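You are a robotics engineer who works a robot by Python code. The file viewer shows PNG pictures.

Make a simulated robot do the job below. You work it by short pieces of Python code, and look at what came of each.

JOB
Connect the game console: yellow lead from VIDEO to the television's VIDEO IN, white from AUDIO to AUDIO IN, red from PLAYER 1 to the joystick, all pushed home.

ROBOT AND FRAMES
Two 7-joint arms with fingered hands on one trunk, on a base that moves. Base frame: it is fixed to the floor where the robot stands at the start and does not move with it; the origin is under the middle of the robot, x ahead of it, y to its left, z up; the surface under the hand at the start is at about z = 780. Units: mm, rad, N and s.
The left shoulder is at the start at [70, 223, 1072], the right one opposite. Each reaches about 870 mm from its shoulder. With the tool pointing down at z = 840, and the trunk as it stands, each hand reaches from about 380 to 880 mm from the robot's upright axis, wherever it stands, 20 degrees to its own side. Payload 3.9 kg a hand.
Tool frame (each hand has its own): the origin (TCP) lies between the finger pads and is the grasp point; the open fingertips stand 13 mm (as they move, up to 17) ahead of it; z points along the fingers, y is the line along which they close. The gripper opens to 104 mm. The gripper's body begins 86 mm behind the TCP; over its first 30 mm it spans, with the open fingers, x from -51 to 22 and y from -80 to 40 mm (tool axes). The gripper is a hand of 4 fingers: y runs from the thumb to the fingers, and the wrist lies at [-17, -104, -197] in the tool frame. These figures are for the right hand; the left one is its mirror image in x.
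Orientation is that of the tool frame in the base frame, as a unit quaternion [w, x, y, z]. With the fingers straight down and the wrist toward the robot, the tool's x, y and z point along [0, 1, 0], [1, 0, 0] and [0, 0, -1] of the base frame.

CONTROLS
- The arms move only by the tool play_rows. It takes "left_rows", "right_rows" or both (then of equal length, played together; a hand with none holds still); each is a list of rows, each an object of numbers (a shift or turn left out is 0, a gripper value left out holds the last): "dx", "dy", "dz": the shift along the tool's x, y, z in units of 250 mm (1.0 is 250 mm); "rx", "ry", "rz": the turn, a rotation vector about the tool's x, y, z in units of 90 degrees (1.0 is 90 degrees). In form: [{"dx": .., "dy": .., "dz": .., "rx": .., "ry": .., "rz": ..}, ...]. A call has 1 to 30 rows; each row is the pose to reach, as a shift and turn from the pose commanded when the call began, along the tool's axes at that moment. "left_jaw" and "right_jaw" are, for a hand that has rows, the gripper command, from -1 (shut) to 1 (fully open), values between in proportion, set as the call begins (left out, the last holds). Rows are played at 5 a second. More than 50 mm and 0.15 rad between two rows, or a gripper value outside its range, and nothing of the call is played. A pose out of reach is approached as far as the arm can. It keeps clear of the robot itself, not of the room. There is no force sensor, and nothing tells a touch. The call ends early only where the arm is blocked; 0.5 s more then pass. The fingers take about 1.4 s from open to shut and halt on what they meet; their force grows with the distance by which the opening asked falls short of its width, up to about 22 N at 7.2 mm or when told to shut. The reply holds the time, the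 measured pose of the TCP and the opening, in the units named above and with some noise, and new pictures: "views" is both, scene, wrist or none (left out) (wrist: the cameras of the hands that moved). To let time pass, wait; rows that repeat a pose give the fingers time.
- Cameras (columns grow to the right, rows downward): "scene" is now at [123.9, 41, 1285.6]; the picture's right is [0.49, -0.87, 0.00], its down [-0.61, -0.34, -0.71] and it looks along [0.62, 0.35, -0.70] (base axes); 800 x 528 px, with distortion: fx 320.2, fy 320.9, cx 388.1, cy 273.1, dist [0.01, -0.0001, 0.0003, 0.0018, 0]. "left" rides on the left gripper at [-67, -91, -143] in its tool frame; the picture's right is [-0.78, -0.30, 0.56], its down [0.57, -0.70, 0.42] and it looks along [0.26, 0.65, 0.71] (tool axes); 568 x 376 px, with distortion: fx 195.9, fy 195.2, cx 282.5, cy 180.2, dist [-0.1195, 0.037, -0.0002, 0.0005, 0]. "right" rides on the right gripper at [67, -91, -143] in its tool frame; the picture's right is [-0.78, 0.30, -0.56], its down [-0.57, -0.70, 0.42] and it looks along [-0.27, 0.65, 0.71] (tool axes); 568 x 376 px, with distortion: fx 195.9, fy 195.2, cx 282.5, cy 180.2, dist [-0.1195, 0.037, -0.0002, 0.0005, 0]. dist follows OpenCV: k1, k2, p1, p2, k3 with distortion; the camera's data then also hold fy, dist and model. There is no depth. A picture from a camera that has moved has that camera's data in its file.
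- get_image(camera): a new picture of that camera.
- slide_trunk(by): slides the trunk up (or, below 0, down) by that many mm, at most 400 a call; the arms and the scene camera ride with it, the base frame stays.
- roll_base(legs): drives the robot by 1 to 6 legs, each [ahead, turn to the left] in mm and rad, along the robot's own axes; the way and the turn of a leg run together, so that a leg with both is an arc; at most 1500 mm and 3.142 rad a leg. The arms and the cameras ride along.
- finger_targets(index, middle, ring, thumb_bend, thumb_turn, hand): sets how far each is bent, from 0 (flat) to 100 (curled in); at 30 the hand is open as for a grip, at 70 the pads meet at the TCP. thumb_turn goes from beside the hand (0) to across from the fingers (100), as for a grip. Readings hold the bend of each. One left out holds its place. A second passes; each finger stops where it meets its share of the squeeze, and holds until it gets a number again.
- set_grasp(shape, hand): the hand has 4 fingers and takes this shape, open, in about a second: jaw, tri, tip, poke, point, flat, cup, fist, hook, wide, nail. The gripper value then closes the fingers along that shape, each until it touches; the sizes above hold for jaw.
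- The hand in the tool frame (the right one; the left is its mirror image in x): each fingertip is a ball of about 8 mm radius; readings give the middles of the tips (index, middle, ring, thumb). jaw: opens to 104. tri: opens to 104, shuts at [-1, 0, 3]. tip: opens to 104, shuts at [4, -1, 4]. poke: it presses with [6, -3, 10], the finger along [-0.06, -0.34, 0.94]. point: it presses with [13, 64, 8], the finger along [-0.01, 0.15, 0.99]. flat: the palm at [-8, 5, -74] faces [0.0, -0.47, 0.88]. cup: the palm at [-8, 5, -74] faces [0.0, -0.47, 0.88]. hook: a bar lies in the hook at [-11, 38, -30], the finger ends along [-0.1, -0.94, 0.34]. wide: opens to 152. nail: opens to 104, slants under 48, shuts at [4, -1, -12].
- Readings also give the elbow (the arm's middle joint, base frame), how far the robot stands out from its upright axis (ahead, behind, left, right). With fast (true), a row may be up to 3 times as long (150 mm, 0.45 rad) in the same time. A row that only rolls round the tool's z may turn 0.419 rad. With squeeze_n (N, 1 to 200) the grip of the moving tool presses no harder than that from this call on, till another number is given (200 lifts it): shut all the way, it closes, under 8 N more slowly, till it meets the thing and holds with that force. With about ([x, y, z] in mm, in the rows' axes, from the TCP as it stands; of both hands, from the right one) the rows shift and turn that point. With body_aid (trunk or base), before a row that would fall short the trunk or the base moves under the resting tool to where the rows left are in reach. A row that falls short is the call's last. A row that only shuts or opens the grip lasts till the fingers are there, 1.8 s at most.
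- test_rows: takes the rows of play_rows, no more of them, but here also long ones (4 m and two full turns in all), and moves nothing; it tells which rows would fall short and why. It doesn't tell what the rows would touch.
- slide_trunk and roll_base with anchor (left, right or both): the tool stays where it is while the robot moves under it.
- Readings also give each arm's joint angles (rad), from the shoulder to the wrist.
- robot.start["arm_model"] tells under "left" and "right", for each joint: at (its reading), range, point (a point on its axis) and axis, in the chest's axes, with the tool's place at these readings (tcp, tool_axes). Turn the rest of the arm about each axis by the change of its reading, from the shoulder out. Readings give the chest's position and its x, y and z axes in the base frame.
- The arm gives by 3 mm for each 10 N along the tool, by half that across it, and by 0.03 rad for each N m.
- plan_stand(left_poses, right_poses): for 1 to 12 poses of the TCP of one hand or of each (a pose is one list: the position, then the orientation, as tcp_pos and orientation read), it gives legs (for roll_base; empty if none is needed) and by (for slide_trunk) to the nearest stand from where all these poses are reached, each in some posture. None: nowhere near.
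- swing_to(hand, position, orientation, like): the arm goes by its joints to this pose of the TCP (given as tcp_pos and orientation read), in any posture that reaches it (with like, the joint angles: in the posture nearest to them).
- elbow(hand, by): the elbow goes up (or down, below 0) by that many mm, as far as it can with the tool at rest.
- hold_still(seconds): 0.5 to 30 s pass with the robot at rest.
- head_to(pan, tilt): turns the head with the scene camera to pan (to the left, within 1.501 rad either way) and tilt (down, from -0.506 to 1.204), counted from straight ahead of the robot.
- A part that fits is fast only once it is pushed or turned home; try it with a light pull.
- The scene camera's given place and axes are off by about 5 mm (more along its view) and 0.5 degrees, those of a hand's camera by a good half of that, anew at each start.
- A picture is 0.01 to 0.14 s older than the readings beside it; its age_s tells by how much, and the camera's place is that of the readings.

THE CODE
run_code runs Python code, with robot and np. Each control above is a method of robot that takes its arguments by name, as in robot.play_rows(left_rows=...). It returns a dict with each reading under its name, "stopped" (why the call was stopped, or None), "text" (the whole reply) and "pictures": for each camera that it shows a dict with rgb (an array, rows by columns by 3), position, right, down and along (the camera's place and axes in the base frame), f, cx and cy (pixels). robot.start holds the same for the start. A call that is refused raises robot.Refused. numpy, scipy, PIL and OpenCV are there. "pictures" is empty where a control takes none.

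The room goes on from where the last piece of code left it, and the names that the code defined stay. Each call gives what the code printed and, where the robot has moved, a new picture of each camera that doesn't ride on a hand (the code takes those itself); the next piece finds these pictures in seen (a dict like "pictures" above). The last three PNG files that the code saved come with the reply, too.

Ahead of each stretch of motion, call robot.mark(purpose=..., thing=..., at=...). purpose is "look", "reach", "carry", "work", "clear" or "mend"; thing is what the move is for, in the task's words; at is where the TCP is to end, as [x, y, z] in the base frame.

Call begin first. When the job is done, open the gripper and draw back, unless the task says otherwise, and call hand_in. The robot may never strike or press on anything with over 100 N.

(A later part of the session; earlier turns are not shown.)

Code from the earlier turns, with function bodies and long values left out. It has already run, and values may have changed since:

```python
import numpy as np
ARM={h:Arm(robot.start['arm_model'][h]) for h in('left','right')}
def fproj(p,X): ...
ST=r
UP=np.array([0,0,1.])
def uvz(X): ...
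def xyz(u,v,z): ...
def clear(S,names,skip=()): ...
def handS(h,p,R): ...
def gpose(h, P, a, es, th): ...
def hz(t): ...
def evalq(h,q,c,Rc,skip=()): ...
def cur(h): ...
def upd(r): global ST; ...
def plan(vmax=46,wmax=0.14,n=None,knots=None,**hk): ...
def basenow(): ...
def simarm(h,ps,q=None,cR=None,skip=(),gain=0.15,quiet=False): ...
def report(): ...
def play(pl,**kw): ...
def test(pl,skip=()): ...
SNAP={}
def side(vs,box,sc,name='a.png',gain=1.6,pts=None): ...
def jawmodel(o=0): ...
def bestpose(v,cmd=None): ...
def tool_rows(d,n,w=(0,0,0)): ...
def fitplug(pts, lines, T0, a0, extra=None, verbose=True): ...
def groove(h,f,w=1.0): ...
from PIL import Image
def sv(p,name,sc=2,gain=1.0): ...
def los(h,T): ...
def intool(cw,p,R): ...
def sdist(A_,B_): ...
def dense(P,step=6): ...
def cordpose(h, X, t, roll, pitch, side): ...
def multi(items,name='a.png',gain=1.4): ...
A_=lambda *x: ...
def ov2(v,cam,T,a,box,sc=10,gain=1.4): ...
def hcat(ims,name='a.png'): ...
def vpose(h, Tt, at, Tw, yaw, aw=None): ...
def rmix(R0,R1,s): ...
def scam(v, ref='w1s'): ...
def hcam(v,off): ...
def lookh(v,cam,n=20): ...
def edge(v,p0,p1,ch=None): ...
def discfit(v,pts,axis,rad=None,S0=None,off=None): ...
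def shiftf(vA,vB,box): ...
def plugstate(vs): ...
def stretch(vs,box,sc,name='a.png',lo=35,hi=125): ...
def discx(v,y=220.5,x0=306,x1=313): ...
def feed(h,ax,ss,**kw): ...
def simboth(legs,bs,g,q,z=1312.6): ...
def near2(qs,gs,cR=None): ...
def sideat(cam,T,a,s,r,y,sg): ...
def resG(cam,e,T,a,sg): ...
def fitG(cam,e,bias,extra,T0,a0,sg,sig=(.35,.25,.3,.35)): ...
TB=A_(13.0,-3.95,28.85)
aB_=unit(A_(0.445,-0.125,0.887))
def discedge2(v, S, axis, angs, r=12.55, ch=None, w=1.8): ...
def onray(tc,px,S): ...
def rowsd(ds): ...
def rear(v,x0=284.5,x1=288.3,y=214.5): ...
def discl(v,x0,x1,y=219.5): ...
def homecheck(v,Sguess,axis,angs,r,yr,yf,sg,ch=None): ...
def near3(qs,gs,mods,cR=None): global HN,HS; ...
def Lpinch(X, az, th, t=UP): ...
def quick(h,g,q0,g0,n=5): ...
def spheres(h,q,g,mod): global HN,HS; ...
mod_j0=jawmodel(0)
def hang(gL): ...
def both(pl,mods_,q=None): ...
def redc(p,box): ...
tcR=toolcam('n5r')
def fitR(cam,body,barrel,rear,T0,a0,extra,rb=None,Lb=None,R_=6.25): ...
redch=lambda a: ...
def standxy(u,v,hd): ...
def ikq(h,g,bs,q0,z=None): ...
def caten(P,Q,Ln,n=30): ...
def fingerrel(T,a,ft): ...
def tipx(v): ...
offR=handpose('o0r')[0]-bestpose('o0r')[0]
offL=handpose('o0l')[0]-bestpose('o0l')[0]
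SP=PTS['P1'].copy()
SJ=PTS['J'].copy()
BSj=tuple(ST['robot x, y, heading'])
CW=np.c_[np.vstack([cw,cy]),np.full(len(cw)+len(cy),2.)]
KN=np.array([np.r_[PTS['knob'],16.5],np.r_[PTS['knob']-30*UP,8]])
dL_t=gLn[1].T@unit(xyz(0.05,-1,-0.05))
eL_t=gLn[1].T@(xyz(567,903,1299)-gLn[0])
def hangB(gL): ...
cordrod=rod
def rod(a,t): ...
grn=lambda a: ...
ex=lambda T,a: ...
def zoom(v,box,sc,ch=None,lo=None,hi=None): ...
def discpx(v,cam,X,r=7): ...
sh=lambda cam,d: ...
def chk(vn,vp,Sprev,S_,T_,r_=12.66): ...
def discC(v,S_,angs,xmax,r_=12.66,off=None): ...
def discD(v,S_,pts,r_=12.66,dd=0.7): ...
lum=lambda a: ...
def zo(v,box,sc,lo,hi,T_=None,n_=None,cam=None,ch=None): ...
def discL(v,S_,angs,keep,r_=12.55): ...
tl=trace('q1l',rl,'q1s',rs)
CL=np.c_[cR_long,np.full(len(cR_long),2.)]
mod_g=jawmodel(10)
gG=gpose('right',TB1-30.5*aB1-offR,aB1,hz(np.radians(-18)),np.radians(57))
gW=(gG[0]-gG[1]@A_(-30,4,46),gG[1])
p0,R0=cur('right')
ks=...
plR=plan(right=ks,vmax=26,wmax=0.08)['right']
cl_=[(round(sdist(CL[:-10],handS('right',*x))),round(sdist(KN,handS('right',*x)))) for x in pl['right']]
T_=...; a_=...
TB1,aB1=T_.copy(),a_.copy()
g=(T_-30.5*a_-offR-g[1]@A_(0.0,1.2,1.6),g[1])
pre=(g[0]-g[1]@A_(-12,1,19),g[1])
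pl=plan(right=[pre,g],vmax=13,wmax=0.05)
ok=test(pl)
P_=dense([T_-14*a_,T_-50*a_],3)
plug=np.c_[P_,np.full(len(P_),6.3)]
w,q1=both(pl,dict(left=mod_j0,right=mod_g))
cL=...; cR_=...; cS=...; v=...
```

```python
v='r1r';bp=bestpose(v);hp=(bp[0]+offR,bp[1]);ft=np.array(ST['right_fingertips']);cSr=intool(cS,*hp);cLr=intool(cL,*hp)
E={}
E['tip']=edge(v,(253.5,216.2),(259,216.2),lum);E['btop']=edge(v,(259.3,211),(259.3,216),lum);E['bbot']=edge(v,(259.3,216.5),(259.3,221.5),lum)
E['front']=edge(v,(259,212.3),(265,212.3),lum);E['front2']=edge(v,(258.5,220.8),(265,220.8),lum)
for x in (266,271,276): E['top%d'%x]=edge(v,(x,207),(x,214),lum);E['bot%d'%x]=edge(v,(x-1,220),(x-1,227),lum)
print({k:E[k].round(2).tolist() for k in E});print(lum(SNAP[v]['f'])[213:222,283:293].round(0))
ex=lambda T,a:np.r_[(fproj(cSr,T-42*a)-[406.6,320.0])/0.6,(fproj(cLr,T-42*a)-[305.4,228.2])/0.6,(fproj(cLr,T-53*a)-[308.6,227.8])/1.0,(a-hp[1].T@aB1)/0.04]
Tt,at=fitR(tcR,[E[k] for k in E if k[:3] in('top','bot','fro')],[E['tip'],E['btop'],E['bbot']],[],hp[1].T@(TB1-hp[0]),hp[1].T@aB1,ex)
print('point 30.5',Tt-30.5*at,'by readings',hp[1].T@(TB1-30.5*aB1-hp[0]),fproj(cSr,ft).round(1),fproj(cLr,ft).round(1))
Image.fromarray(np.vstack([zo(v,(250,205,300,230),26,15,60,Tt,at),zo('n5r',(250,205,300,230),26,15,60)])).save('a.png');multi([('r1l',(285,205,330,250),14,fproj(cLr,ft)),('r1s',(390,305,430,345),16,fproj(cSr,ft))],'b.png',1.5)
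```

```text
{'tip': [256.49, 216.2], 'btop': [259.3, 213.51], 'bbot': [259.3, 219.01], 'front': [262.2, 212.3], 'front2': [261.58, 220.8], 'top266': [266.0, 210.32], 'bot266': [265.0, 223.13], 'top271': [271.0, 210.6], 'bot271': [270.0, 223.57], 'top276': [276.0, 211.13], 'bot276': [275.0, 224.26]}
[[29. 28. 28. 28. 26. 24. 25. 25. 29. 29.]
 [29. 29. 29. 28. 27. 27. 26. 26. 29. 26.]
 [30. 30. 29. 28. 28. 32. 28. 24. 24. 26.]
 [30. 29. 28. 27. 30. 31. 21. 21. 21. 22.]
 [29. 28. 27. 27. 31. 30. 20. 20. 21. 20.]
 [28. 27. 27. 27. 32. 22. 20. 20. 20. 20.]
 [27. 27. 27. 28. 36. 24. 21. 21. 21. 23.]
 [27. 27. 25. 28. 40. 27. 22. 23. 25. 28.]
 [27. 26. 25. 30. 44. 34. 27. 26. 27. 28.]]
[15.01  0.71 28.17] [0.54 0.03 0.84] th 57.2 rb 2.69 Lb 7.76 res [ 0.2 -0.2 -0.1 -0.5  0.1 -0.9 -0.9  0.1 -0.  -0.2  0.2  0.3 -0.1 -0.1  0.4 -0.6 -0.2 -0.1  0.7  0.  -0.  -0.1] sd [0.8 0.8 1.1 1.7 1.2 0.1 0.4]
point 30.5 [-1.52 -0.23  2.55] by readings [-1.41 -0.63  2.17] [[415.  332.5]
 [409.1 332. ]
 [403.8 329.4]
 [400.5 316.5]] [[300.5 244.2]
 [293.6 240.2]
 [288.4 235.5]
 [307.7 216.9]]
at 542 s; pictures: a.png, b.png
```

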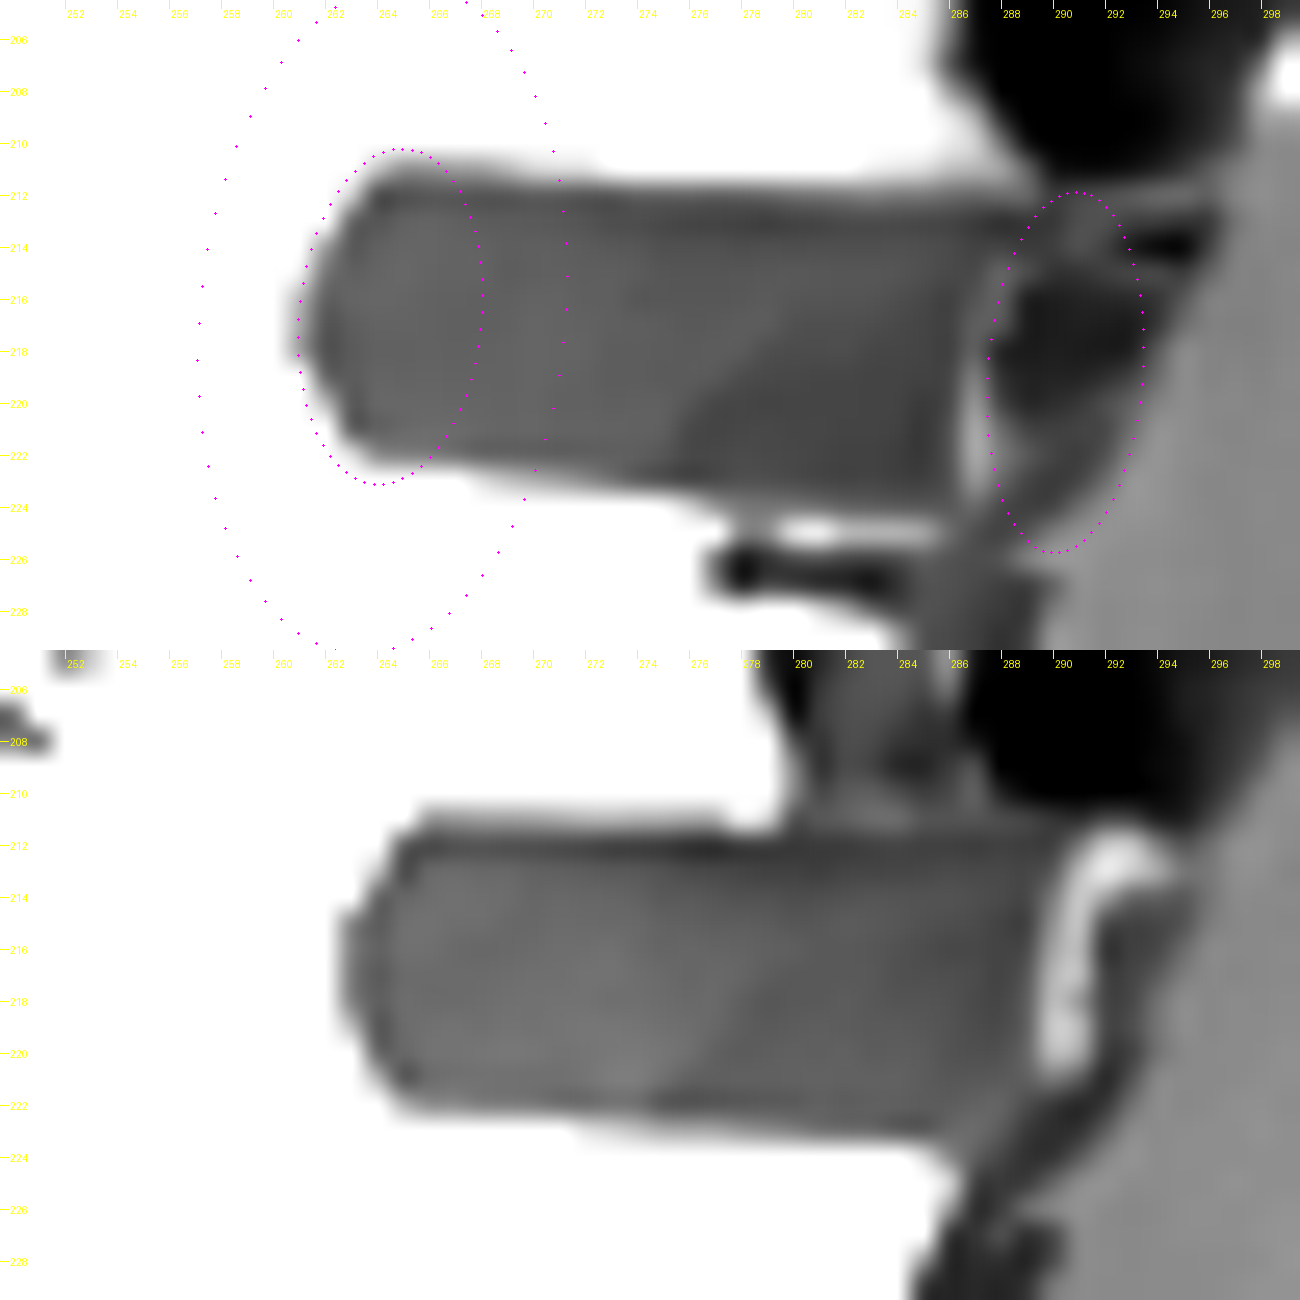

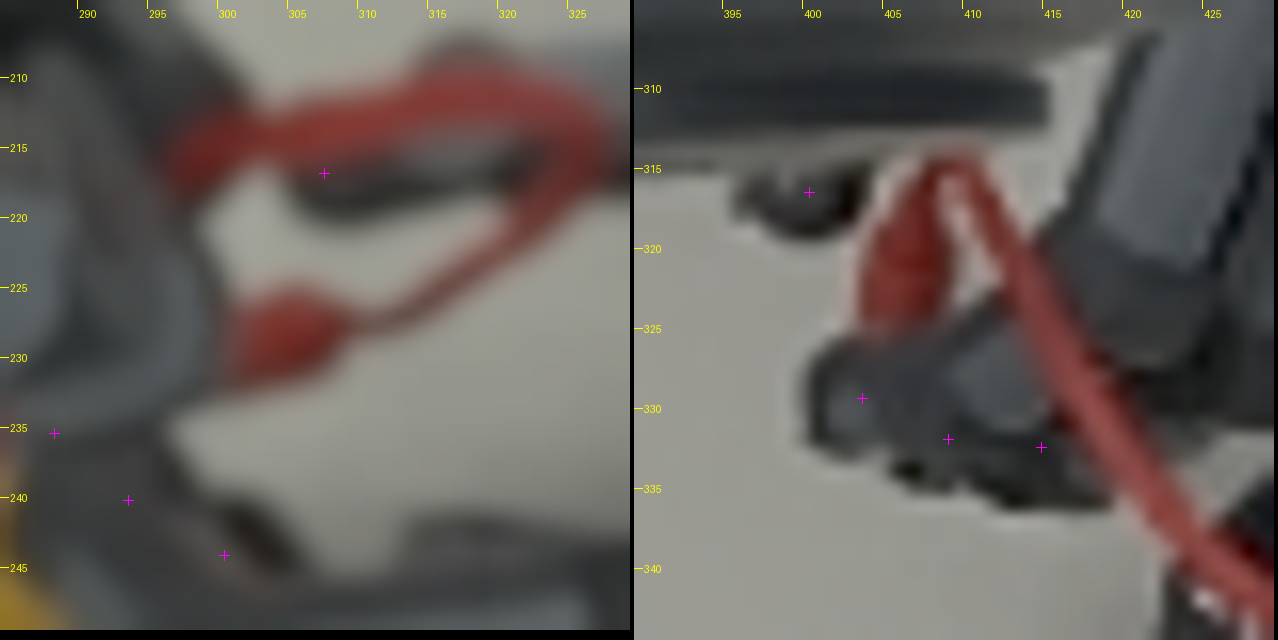

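```python
ex2=lambda T,a:np.r_[ex(T,a)[:6],(a-hp[1].T@aB1)/0.08,(sideat(tcR,T,a,42.5,6.25,219.5,-1)-286.6)/0.4]
Tt,at=fitR(tcR,[E[k] for k in E if k[:3] in('top','bot','fro')],[E['tip'],E['btop'],E['bbot']],[],Tt,at,ex2,rb=2.66,Lb=8.26)
P30=Tt-30.5*at;d=P30-A_(0.1,1.2,1.5);print('point 30.5',P30,'move',d)
if np.linalg.norm(d)<4:
    r=upd(robot.play_rows(right_rows=tool_rows(d,1)*5,right_jaw=-1,squeeze_n=7));print(r['stopped'],ST['right_fingertips'],ST['right_width'],ST['right_bend'],ST['left_fingertips'])
    lookh('r2r','right',30);b2=bestpose('r2r');print('moved',bp[1].T@(b2[0]-bp[0]))
    side(['a4r','n6r','r2r'],(245,197,303,237),9,'a.png',1.4)
```

```text
[13.83  1.93 29.63] [0.5  0.06 0.86] th 60.0 rb 2.66 Lb 8.26 res [ 0.1 -0.3  0.2 -0.2  0.3 -0.7 -0.7  0.1  0.1 -0.   0.6  0.4  0.1 -0.1  0.4 -0.3 -0.3 -0.6  0.8  0.3  0.2  0.   0. ] sd [ 0.3  0.4  0.6  0.8  0.6  3.  10. ]
point 30.5 [-1.39 -0.04  3.28] move [-1.49 -1.24  1.78]
None [[8.1, 10.8, 5.2], [-11.2, 6.9, 3.7], [-29.3, 4.3, -0.2], [-0.3, -13.9, 4.1]] 3.6 [67.0, 70.0, 71.0, 67.0, 100.0] [[-7.3, 2.8, 3.6], [11.4, 3.8, 5.1], [29.6, 0.7, -0.3], [1.2, -6.2, 3.9]]
moved [-1.67 -1.13  0.9 ]
at 544 s; pictures: scene, a.png
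```

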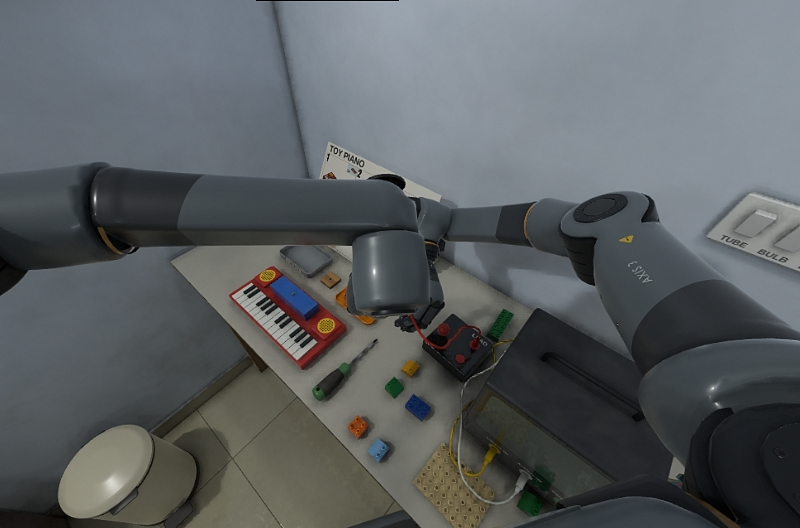

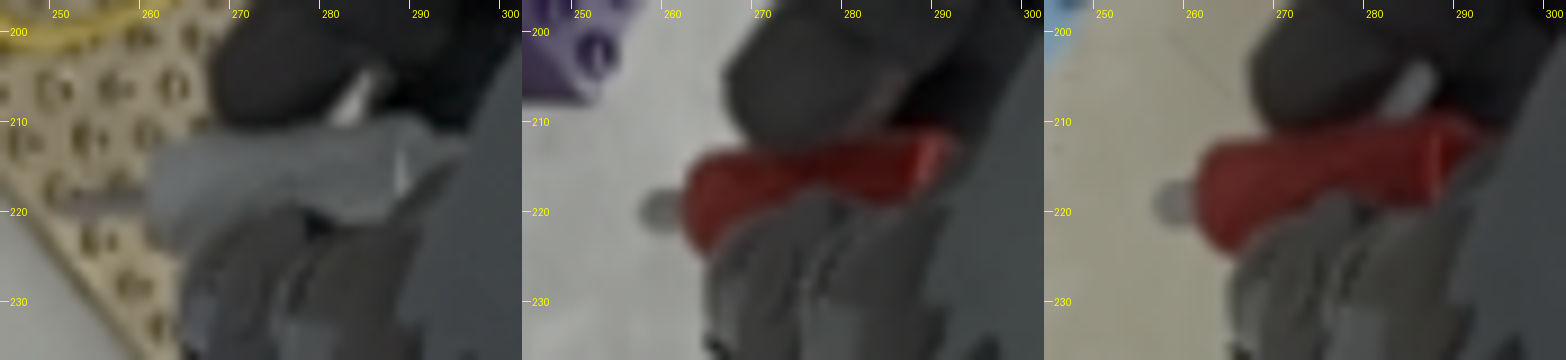

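```python
v='r2r';ft=np.array(ST['right_fingertips']);lookh('r2l','left',24);lookh('r2s','scene',24);bp=bestpose(v);hp=(bp[0]+offR,bp[1])
cLr=intool(sh(hcam('r2l',offL),A_(0.3,-0.6)),*hp);cSr=intool(sh(scam('r2s','o0s'),A_(0.5,0.25)),*hp)
E={}
E['tip']=edge(v,(253.5,219.3),(259,219.3),lum);E['btop']=edge(v,(259.3,214),(259.3,219),lum);E['bbot']=edge(v,(259.3,219.5),(259.3,224.5),lum)
E['front']=edge(v,(259,214.5),(265,214.5),lum);E['front2']=edge(v,(258.5,223.3),(265,223.3),lum);E['top265']=edge(v,(265.5,209.5),(265.5,215),lum);E['top283']=edge(v,(283.3,208.5),(283.3,213),lum);E['top288']=edge(v,(288.5,206.5),(288.5,212),redch)
print({k:E[k].round(2).tolist() for k in E});print(lum(SNAP[v]['f'])[211:219,284:292].round(0))
gr=groove('right',ft)
ex=lambda T,a:np.r_[gr(T,a)[:3],(sideat(tcR,T,a,42.5,6.25,215,-1)-287.2)/0.5]
Tt,at=fitR(tcR,[E[k] for k in E if k[:3] in('top','bot','fro')],[E['tip'],E['btop'],E['bbot']],[],TB,aB_,ex,rb=2.66,Lb=8.26);fingerrel(Tt,at,ft)
hcat([ov2('r2l',cLr,Tt,at,(290,212,322,244),14,1.4),ov2('r2s',cSr,Tt,at,(392,308,424,340),14,1.4),ov2('r2r',tcR,Tt,at,(250,203,298,235),14,1.3)])
HS,HN=jawmodel(-2);mod_t=(HS,HN);Tr=Tt-5.6*at;c,Rc=basenow()
for yaw in range(280,312,4):
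    g=vpose('right',Tr,at,SP-10*UP,yaw);L_=g[1]@los('right',Tr);gp=(g[0]+18*UP-20*L_,g[1]);q,e=ikq('right',g,BSj,[0.95,1.42,-1.92,1.15,-1.5,1.36,-1.1]);S=handS('right',*g)
    print(yaw,clear(S,HN,('cons',)),clear(handS('right',*gp),HN,('cons',)),clear(S,HN,('cons','wall')),'cords',round(sdist(S,CW)),q.round(2),e['arm'],e['marg'])
```

```text
{'tip': [256.57, 219.3], 'btop': [259.3, 216.52], 'bbot': [259.3, 221.8], 'front': [261.7, 214.5], 'front2': [262.55, 223.3], 'top265': [265.5, 211.98], 'top283': [283.3, 209.72], 'top288': [288.5, 209.25]}
[[22. 21. 21. 19. 23. 21. 23. 24.]
 [22. 22. 21. 22. 30. 19. 18. 18.]
 [23. 21. 19. 23. 31. 15. 14. 13.]
 [19. 18. 18. 24. 29. 14. 13. 16.]
 [18. 18. 17. 24. 31. 15. 17. 24.]
 [18. 18. 17. 24. 31. 19. 26. 26.]
 [17. 17. 17. 23. 33. 26. 26. 24.]
 [13. 15. 16. 20. 35. 29. 26. 28.]]
[12.29 -2.3  28.83] [ 0.42 -0.06  0.91] th 65.0 rb 2.66 Lb 8.26 res [ 0.  -0.1  0.   0.4 -0.4  0.1 -0.5 -0.3  1.5  0.2  0.9  0.   0.   0. ] sd [ 0.4  0.6  1.   0.9  0.8  3.  10. ]
index s 24.0 n -6.2 m 11.6 d 13.2
mid s 33.2 n 10.7 m 7.1 d 12.8
ring s 44.2 n 25.4 m 3.8 d 25.7
thumb s 26.9 n 1.0 m -13.3 d 13.4
280 (0.4, 'wall', 'cam') (-10.0, 'wall', 'cam') (36.0, 'TV', 'ring') cords 58 [ 0.9   1.41 -1.91  1.14 -1.42  1.36 -1.03] (30.6, 'wall', 'fore') 0.64
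284 (9.3, 'wall', 'cam') (-0.3, 'wall', 'cam') (36.8, 'TV', 'ring') cords 55 [ 0.92  1.42 -1.92  1.17 -1.47  1.34 -1.04] (39.5, 'wall', 'fore') 0.64
288 (18.7, 'wall', 'cam') (10.0, 'wall', 'cam') (37.7, 'TV', 'ring') cords 53 [ 0.93  1.43 -1.93  1.21 -1.52  1.33 -1.04] (39.0, 'TV', 'fore') 0.63
292 (28.5, 'wall', 'cam') (20.8, 'wall', 'cam') (38.3, 'TV', 'wrist') cords 51 [ 0.95  1.43 -1.94  1.25 -1.57  1.31 -1.05] (32.2, 'TV', 'fore') 0.62
296 (29.0, 'TV', 'wrist') (32.0, 'wall', 'cam') (29.0, 'TV', 'wrist') cords 49 [ 0.96  1.44 -1.96  1.29 -1.63  1.29 -1.05] (25.7, 'TV', 'fore') 0.61
300 (19.6, 'TV', 'wrist') (31.1, 'TV', 'wrist') (19.6, 'TV', 'wrist') cords 48 [ 0.98  1.45 -1.97  1.33 -1.68  1.28 -1.06] (19.3, 'TV', 'fore') 0.6
304 (10.3, 'TV', 'wrist') (21.5, 'TV', 'wrist') (10.3, 'TV', 'wrist') cords 48 [ 0.99  1.46 -1.98  1.37 -1.74  1.26 -1.06] (12.1, 'TV', 'fore') 0.59
308 (0.9, 'TV', 'wrist') (12.2, 'TV', 'wrist') (0.9, 'TV', 'wrist') cords 46 [ 1.    1.47 -1.99  1.41 -1.79  1.25 -1.06] (2.7, 'TV', 'fore') 0.58
at 544 s; pictures: a.png
```

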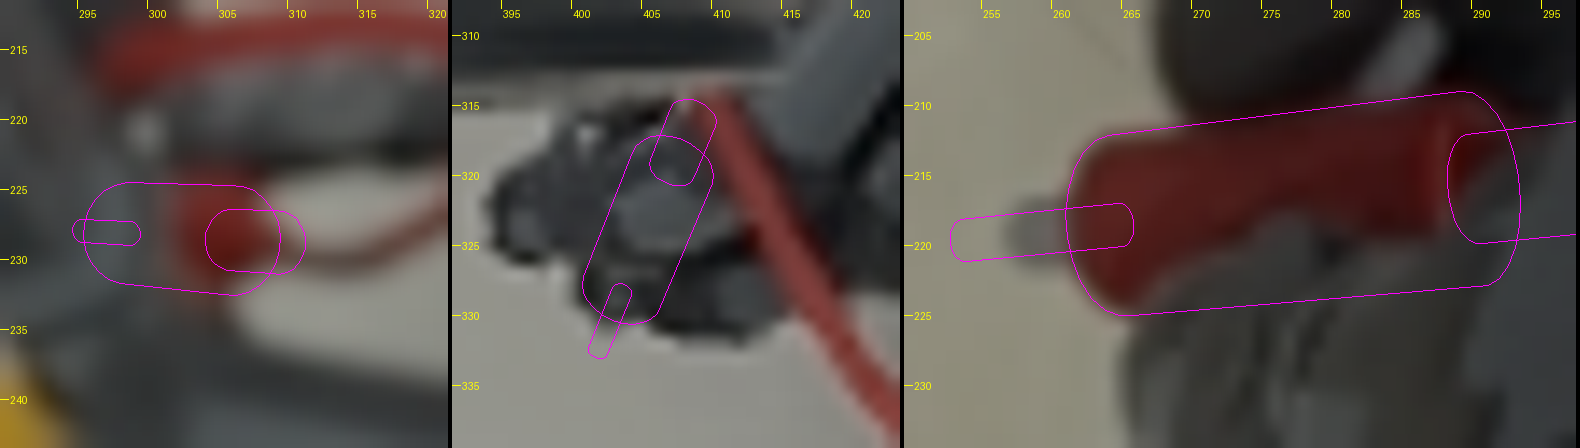

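```python
TB2,aB2=Tt.copy(),at.copy();qs={h:np.array(ST[h+'_joint angles']) for h in('left','right')};gL0=cur('left');gR0=cur('right');res=[]
for (u,v_,z) in ((700,775,965),(715,765,960),(715,765,985),(725,745,965),(690,790,975)):
  for yaw in (280,293):
    gRr=vpose('right',Tr,at,xyz(u,v_,z),yaw);qR_,ok=quick('right',gRr,qs['right'],gR0,6);HS,HN=mod_t;eR=evalq('right',qR_,c,Rc);hR=clear(handS('right',*gRr),HN)
    if not ok: print(u,v_,z,yaw,'no ik');continue
    SR=spheres('right',qR_,gRr,mod_t);top=gRr[0]+gRr[1]@(Tt-53*at);best_=None
    for az in (-35,-15,5):
      for roll in (-30,-10):
        for pitch in (20,35):
          for da in (155,175):
            for dz in (70,100):
              X=top+np.sqrt(138**2-dz**2)*hz(np.radians(da))+dz*UP;gL=cordpose('left',X,hz(np.radians(az)),roll,pitch,-1);q,ok=quick('left',gL,qs['left'],gL0,3)
              if not ok: continue
              HS,HN=mod_j0;e=evalq('left',q,c,Rc);hl=clear(handS('left',*gL),HN)[0];s=sdist(spheres('left',q,gL,mod_j0),SR)
              x=(round(min(s,hl,e['marg']*250)),round(s),hl,e['marg'],az,roll,pitch,da,dz,uvz(X).round().tolist())
              if best_ is None or x>best_: best_=x
    print(u,v_,z,yaw,'R',eR['marg'],eR['arm'],hR,'L',best_)
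```

```text
700 775 965 280 R 0.19 (76.2, 'wall', 'fore') (18.7, 'TV', 'ring') L (81, 81, 106.5, 0.71, -15, -30, 35, 155, 70, [592.0, 825.0, 1082.0])
700 775 965 293 R 0.23 (105.7, 'wall', 'fore') (19.3, 'TV', 'ring') L (75, 75, 75.5, 0.7, -35, -10, 35, 175, 70, [582.0, 785.0, 1082.0])
715 765 960 280 R 0.2 (61.2, 'wall', 'fore') (18.9, 'TV', 'ring') L (78, 78, 92.7, 0.69, -35, -10, 35, 155, 70, [607.0, 815.0, 1077.0])
715 765 960 293 R 0.24 (90.7, 'wall', 'fore') (21.2, 'TV', 'ring') L (66, 71, 65.8, 0.63, -35, -10, 35, 175, 70, [597.0, 775.0, 1077.0])
715 765 985 280 R 0.16 (61.2, 'wall', 'fore') (25.4, 'TV', 'ring') L (80, 80, 87.9, 0.66, -35, -10, 35, 175, 70, [597.0, 775.0, 1102.0])
715 765 985 293 R 0.2 (90.7, 'wall', 'fore') (23.0, 'TV', 'ring') L (71, 71, 87.9, 0.66, -35, -10, 35, 175, 70, [597.0, 775.0, 1102.0])
725 745 965 280 R 0.2 (51.2, 'wall', 'fore') (17.5, 'TV', 'ring') L (78, 78, 81.7, 0.63, -35, -10, 35, 155, 70, [617.0, 795.0, 1082.0])
725 745 965 293 R 0.25 (80.7, 'wall', 'fore') (18.9, 'TV', 'ring') L (62, 67, 62.2, 0.57, -35, -10, 35, 175, 70, [607.0, 755.0, 1082.0])
690 790 975 280 R 0.17 (86.2, 'wall', 'fore') (32.2, 'TV', 'mid') L (89, 89, 92.6, 0.74, -35, -10, 35, 175, 70, [572.0, 800.0, 1092.0])
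690 790 975 293 R 0.2 (115.7, 'wall', 'fore') (33.7, 'TV', 'ring') L (75, 75, 92.6, 0.74, -35, -10, 35, 175, 70, [572.0, 800.0, 1092.0])
at 544 s; pictures: none, as the robot has not moved
```

```python
gRr=vpose('right',Tr,at,xyz(724,782,962),288);gLr=cordpose('left',xyz(612,826,1082),hz(np.radians(-12)),-25,33,-1)
ksR=[(xyz(590,900,972),rmix(gR0[1],gRr[1],0.35)),(xyz(680,862,990),rmix(gR0[1],gRr[1],0.75)),gRr]
ksL=[(xyz(515,898,1105),rmix(gL0[1],gLr[1],0.3)),(xyz(578,870,1096),rmix(gL0[1],gLr[1],0.7)),gLr]
pl=plan(left=ksL,right=ksR,vmax=24,wmax=0.08,knots=dict(left=[0,0.3,0.68,1],right=[0,0.3,0.68,1]));HS,HN=mod_t;ok=test(pl);w,q1=both(pl,dict(left=mod_j0,right=mod_t));print(w)
X=cordrod(gL0[0]+gL0[1]@eL_t,gL0[1]@dL_t,SJ+39*UP,UP,385,None,100);print('model now vs traced',[round(np.linalg.norm(X-p,axis=1).min()) for p in tl[1:,:3]]);q=qs['right']
for a,b in zip(pl['left'],pl['right']):
    X=cordrod(a[0]+a[1]@eL_t,a[1]@dL_t,SJ+39*UP,UP,385,X,100);Cs=np.c_[X,np.full(len(X),2.)];q=simarm('right',[b],q,quiet=True);S=spheres('right',q,b,mod_t)
    print(uvz(b[0]).round(),'chord',round(np.linalg.norm(a[0]-b[0]-b[1]@(Tt-53*at))),'cord-R',round(sdist(Cs,S)),'cord-TV',clear(Cs,np.array(['c']*len(Cs)),('joy',))[:2],'knob',round(sdist(KN,S)))
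print(uvz(X[::3]).round().tolist())
```

```text
left 15 rows hand (106.5, 'TV', 'thumb', 14) arm (224.2, 'TV', 'fore', 14) marg (0.57, 6, 0) self 116.4 q [ 1.61  0.22 -1.39  1.39 -1.97  1.11 -0.85] elbow [ 126. 1020. 1334.]
right 15 rows hand (38.4, 'TV', 'ring', 14) arm (70.2, 'wall', 'fore', 14) marg (0.04, 6, 6) self 164.5 q [ 1.47  1.04 -2.07  1.02 -1.25  1.78 -0.94] elbow [ 583.  695. 1347.]
['every row is in reach']
[66, 68, 70, 74, 77, 79, 66, 54, 45, 41, 41, 42, 42, 43, 43]
model now vs traced [21, 7, 8, 11, 11, 6, 10, 23, 35, 42, 43, 37, 18]
[526. 913. 950.] chord 138 cord-R 71 cord-TV (45.5, 'TV') knob 91
[538. 911. 954.] chord 137 cord-R 74 cord-TV (44.6, 'TV') knob 86
[555. 908. 961.] chord 137 cord-R 78 cord-TV (42.6, 'TV') knob 80
[575. 904. 968.] chord 136 cord-R 82 cord-TV (39.8, 'TV') knob 76
[594. 899. 973.] chord 136 cord-R 87 cord-TV (36.0, 'TV') knob 76
[615. 893. 978.] chord 135 cord-R 91 cord-TV (31.4, 'TV') knob 80
[636. 885. 984.] chord 133 cord-R 95 cord-TV (25.4, 'TV') knob 89
[657. 876. 988.] chord 132 cord-R 98 cord-TV (20.0, 'TV') knob 100
[675. 866. 990.] chord 133 cord-R 101 cord-TV (15.9, 'TV') knob 108
[690. 853. 990.] chord 134 cord-R 99 cord-TV (11.6, 'TV') knob 116
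[703. 835. 990.] chord 136 cord-R 98 cord-TV (6.6, 'TV') knob 124
[713. 815. 989.] chord 138 cord-R 98 cord-TV (1.2, 'TV') knob 134
[719. 799. 989.] chord 140 cord-R 100 cord-TV (-2.3, 'TV') knob 143
[723. 788. 988.] chord 142 cord-R 101 cord-TV (-5.3, 'TV') knob 149
[725. 782. 988.] chord 143 cord-R 102 cord-TV (-6.9, 'TV') knob 152
[[603.0, 818.0, 1076.0], [568.0, 792.0, 1066.0], [539.0, 765.0, 1047.0], [522.0, 739.0, 1016.0], [530.0, 721.0, 977.0], [560.0, 723.0, 946.0], [597.0, 742.0, 930.0], [628.0, 770.0, 917.0], [650.0, 795.0, 888.0]]
at 544 s; pictures: scene
```

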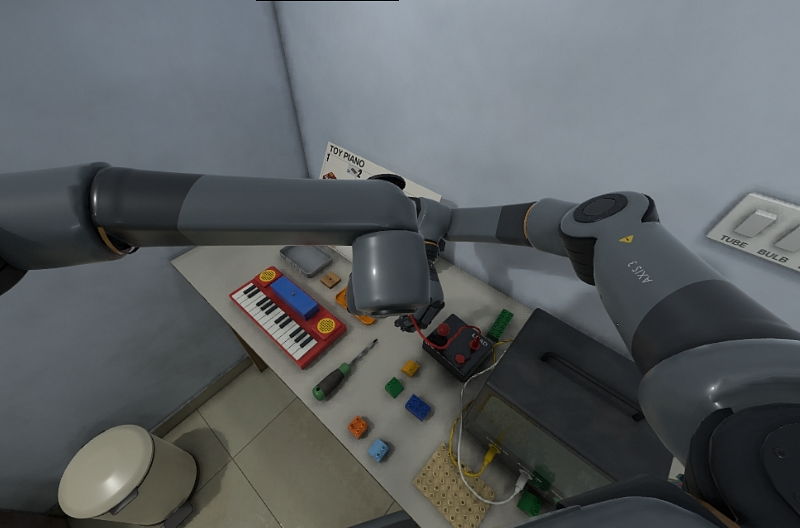

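```python
def easej6(g,dq,q0):
    q,ok=quick('right',g,q0,gR0,5);q=q.copy();q[5]-=dq;return (g[0],Rc@ARM['right'].fk(q)[1])
ksR=[easej6((xyz(590,898,958),rmix(gR0[1],gRr[1],0.35)),0.14,qs['right']),easej6((xyz(680,858,975),rmix(gR0[1],gRr[1],0.72)),0.14,qs['right']),gRr]
ksL=[(xyz(505,898,1088),rmix(gL0[1],gLr[1],0.3)),(xyz(565,864,1078),rmix(gL0[1],gLr[1],0.7)),(xyz(606,818,1076),gLr[1])]
pl=plan(left=ksL,right=ksR,vmax=24,wmax=0.08,knots=dict(left=[0,0.3,0.68,1],right=[0,0.3,0.68,1]));HS,HN=mod_t;ok=test(pl);w,q1=both(pl,dict(left=mod_j0,right=mod_t));print(w)
ch=[round(np.linalg.norm(a[0]-b[0]-b[1]@(Tt-53*at))) for a,b in zip(pl['left'],pl['right'])];print(ch)
if ok and min(w)>35 and max(ch)<146:
    robot.mark(purpose='carry',thing="red lead to the console's PLAYER 1",at=[float(x) for x in gRr[0].round()])
    r=upd(robot.play_rows(right_rows=[{}],right_jaw=-1,squeeze_n=12));print(ST['right_fingertips'])
    r=play(pl);report();print(ST['right_fingertips'],ST['left_fingertips'])
    lookh('r3r','right',16);lookh('r3s','scene',8);lookh('r3l','left',8)
    sv(SNAP['r3l']['p'],'a.png',2,1.3);sv(SNAP['r3r']['p'],'b.png',2,1.3);side(['r2r','r3r'],(245,197,303,237),10,'c.png',1.4)
```

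```text
left 15 rows hand (93.7, 'TV', 'thumb', 14) arm (212.6, 'TV', 'fore', 14) marg (0.57, 6, 0) self 115.8 q [ 1.61  0.21 -1.41  1.41 -1.99  1.11 -0.81] elbow [ 128. 1018. 1332.]
right 15 rows hand (38.4, 'TV', 'ring', 14) arm (70.2, 'wall', 'fore', 14) marg (0.21, 6, 13) self 167.9 q [ 1.45  1.04 -2.03  1.02 -1.27  1.8  -0.94] elbow [ 584.  693. 1344.]
['every row is in reach']
[66, 68, 71, 75, 80, 85, 89, 80, 71, 64, 57, 52, 49, 46, 45]
[138, 138, 137, 138, 139, 140, 140, 140, 141, 141, 141, 140, 140, 140, 140]
[[8.0, 10.2, 5.0], [-11.2, 8.6, 2.7], [-29.7, 1.8, 0.8], [-0.5, -11.2, 2.3]]
left err [1.72 0.51 1.4 ] mrad [-0.63 -0.87  5.58]
right err [ 1.02  1.92 -0.3 ] mrad [-1.26  3.82  4.19]
["left joints allow a turn about the tool's z of: [3.316, -1.571]", "right joints allow a turn about the tool's z of: [0.524, -2.094]"]
left [ 543.   862.7 1077.4] w 0.1 q [ 1.61  0.21 -1.4   1.41 -1.98  1.12 -0.81] elbow [126.3, 1021.0, 1329.9] arm (213.2, 'TV', 'fore') hand (94.8, 'TV', 'thumb')
right [663.8 837.4 987.5] w 1.7 q [ 1.47  1.04 -2.06  1.01 -1.25  1.8  -0.95] elbow [582.2, 697.0, 1345.1] arm (69.2, 'wall', 'fore') hand (39.3, 'wall', 'cam')
t 547.7 chest [80.6, 613.3, 1308.7] [80.0, 612.7, 1.057]
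[[8.0, 10.2, 5.0], [-11.0, 6.7, 2.5], [-29.7, 1.8, 0.8], [-0.5, -11.2, 2.3]] [[-7.3, 2.8, 3.6], [10.5, 3.4, 4.9], [29.6, 0.7, -0.3], [1.2, -6.2, 3.9]]
at 548 s; pictures: scene, a.png, b.png, c.png
```

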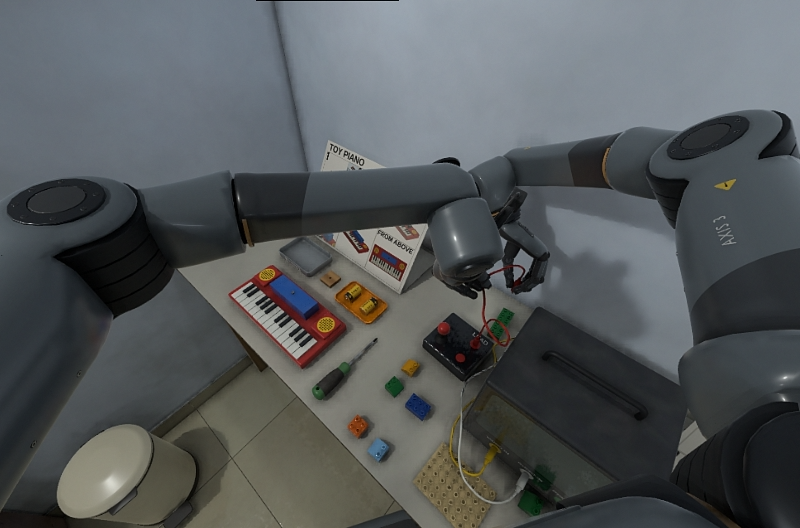

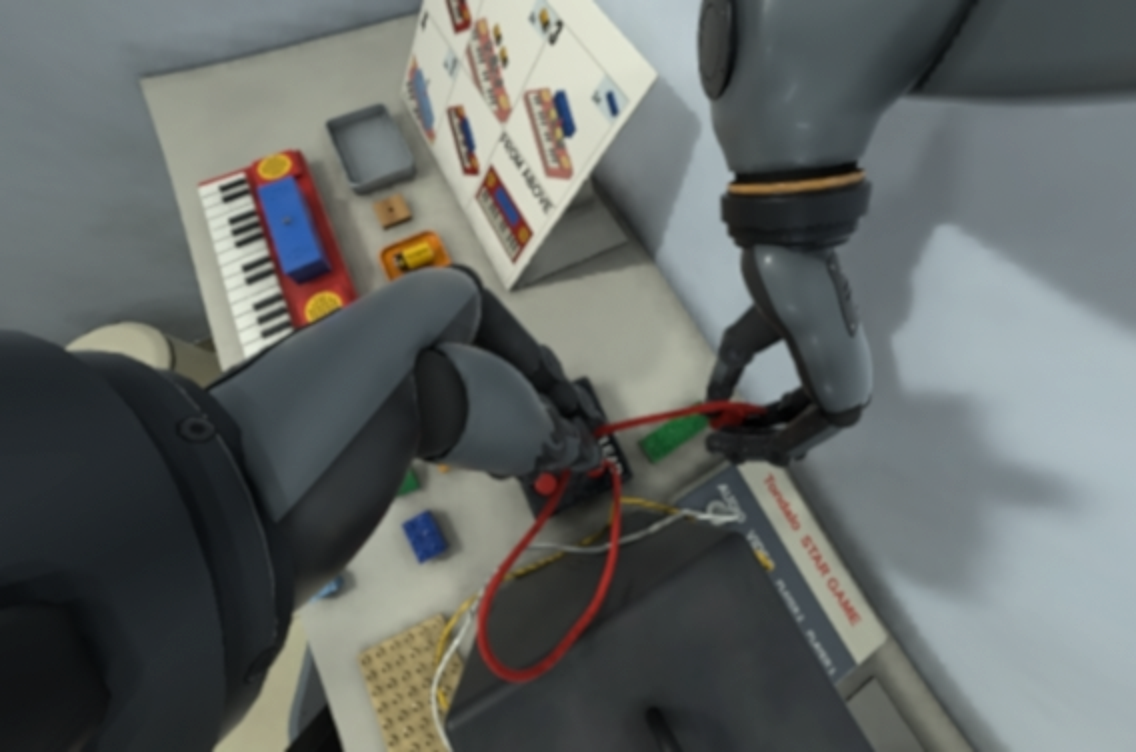

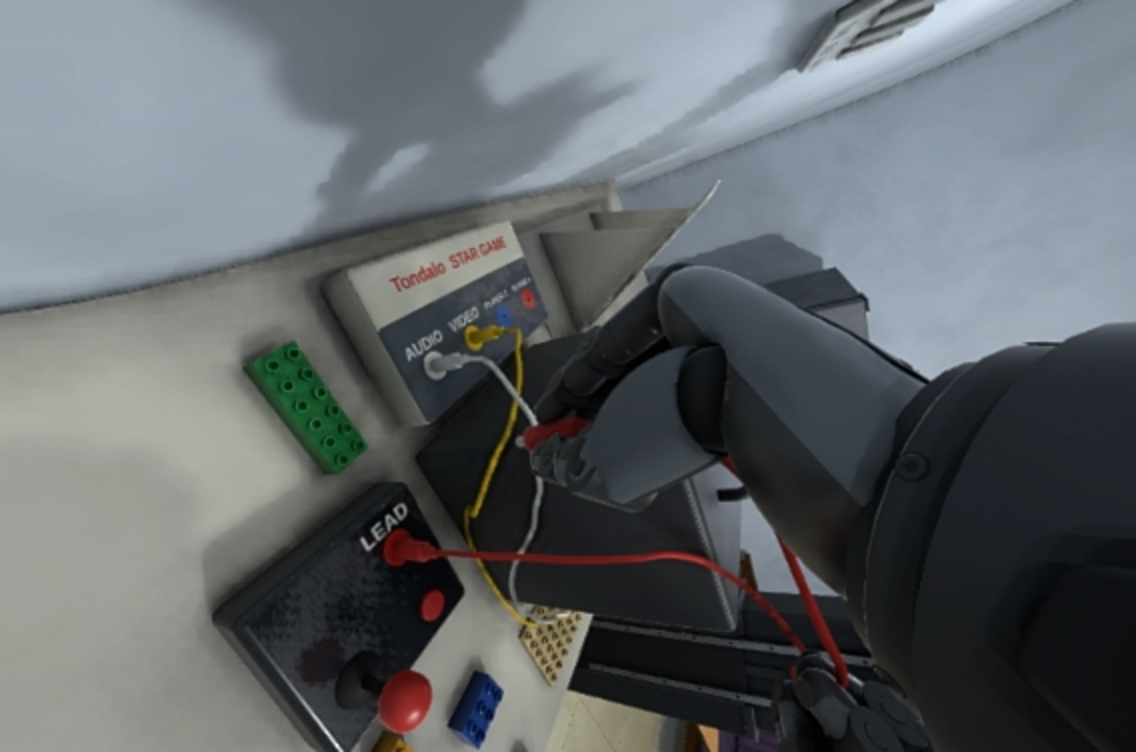

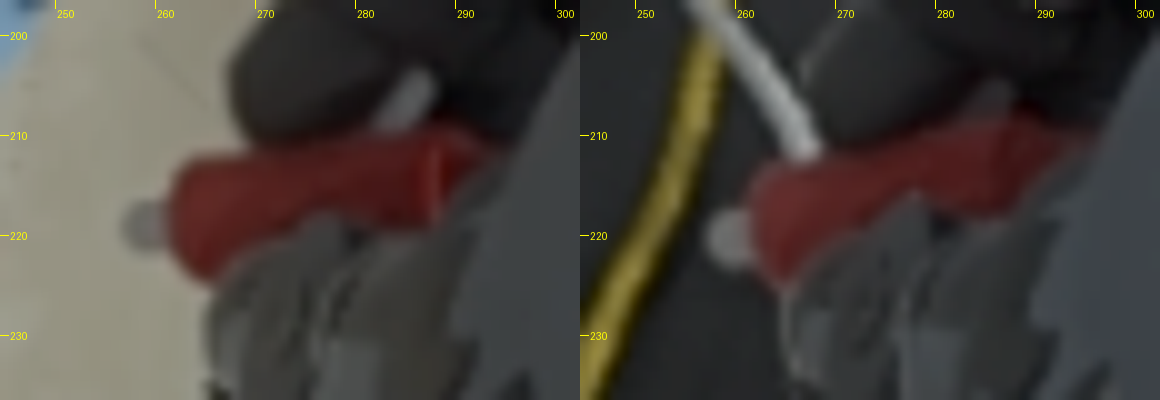

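```python
pL,RL=cur('left');gLc=(pL-RL[:,2]*95+xyz(-45,25,0),RL);print(uvz(gLc[0]).round(),uvz(RL[:,2]).round(2))
plL=plan(left=[(pL-RL[:,2]*45,RL),gLc],vmax=26)['left'];pl=dict(left=[(pL,RL)]*3+plL);HS,HN=jawmodel(15);ok=test(pl);w,q1=both(pl,dict(left=jawmodel(15),right=mod_t));print(w)
if ok and min(w)>30:
    robot.mark(purpose='clear',thing="red lead, its cord",at=[float(x) for x in gLc[0].round()])
    r=play(pl,left_jaw=-0.3);print(ST['right_fingertips'],ST['left_fingertips'])
    lookh('r4r','right',16);lookh('r4s','scene',8);lookh('r4l','left',8)
    sv(SNAP['r4l']['p'],'a.png',2,1.3);sv(SNAP['r4r']['p'],'b.png',2,1.3);multi([('r4s',(420,230,580,400),5,None),('r4r',(245,197,303,237),10,None)],'c.png',1.4)
```

```text
[ 519.  887. 1150.] [ 0.46 -0.46 -0.76]
left 10 rows hand (88.4, 'TV', 'thumb', 0) arm (213.7, 'TV', 'fore', 0) marg (0.61, 2, 0) self 115.6 q [ 1.62  0.64 -1.31  1.78 -1.86  1.19 -0.89] elbow [  25. 1073. 1369.]
['every row is in reach']
[43, 43, 43, 49, 67, 87, 110, 131, 146, 153]
left err [-4.18 -0.46 -0.84] mrad [ 0.  0. -0.]
["left joints allow a turn about the tool's z of: [3.84, -6.283]"]
[[8.0, 10.2, 5.0], [-11.0, 6.7, 3.7], [-29.7, 1.8, 0.8], [-0.1, -12.3, 3.2]] [[-9.2, 25.9, 3.7], [11.6, 26.7, 5.0], [31.7, 26.3, 0.5], [-0.1, -27.5, 2.1]]
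at 551 s; pictures: scene, a.png, b.png, c.png
```

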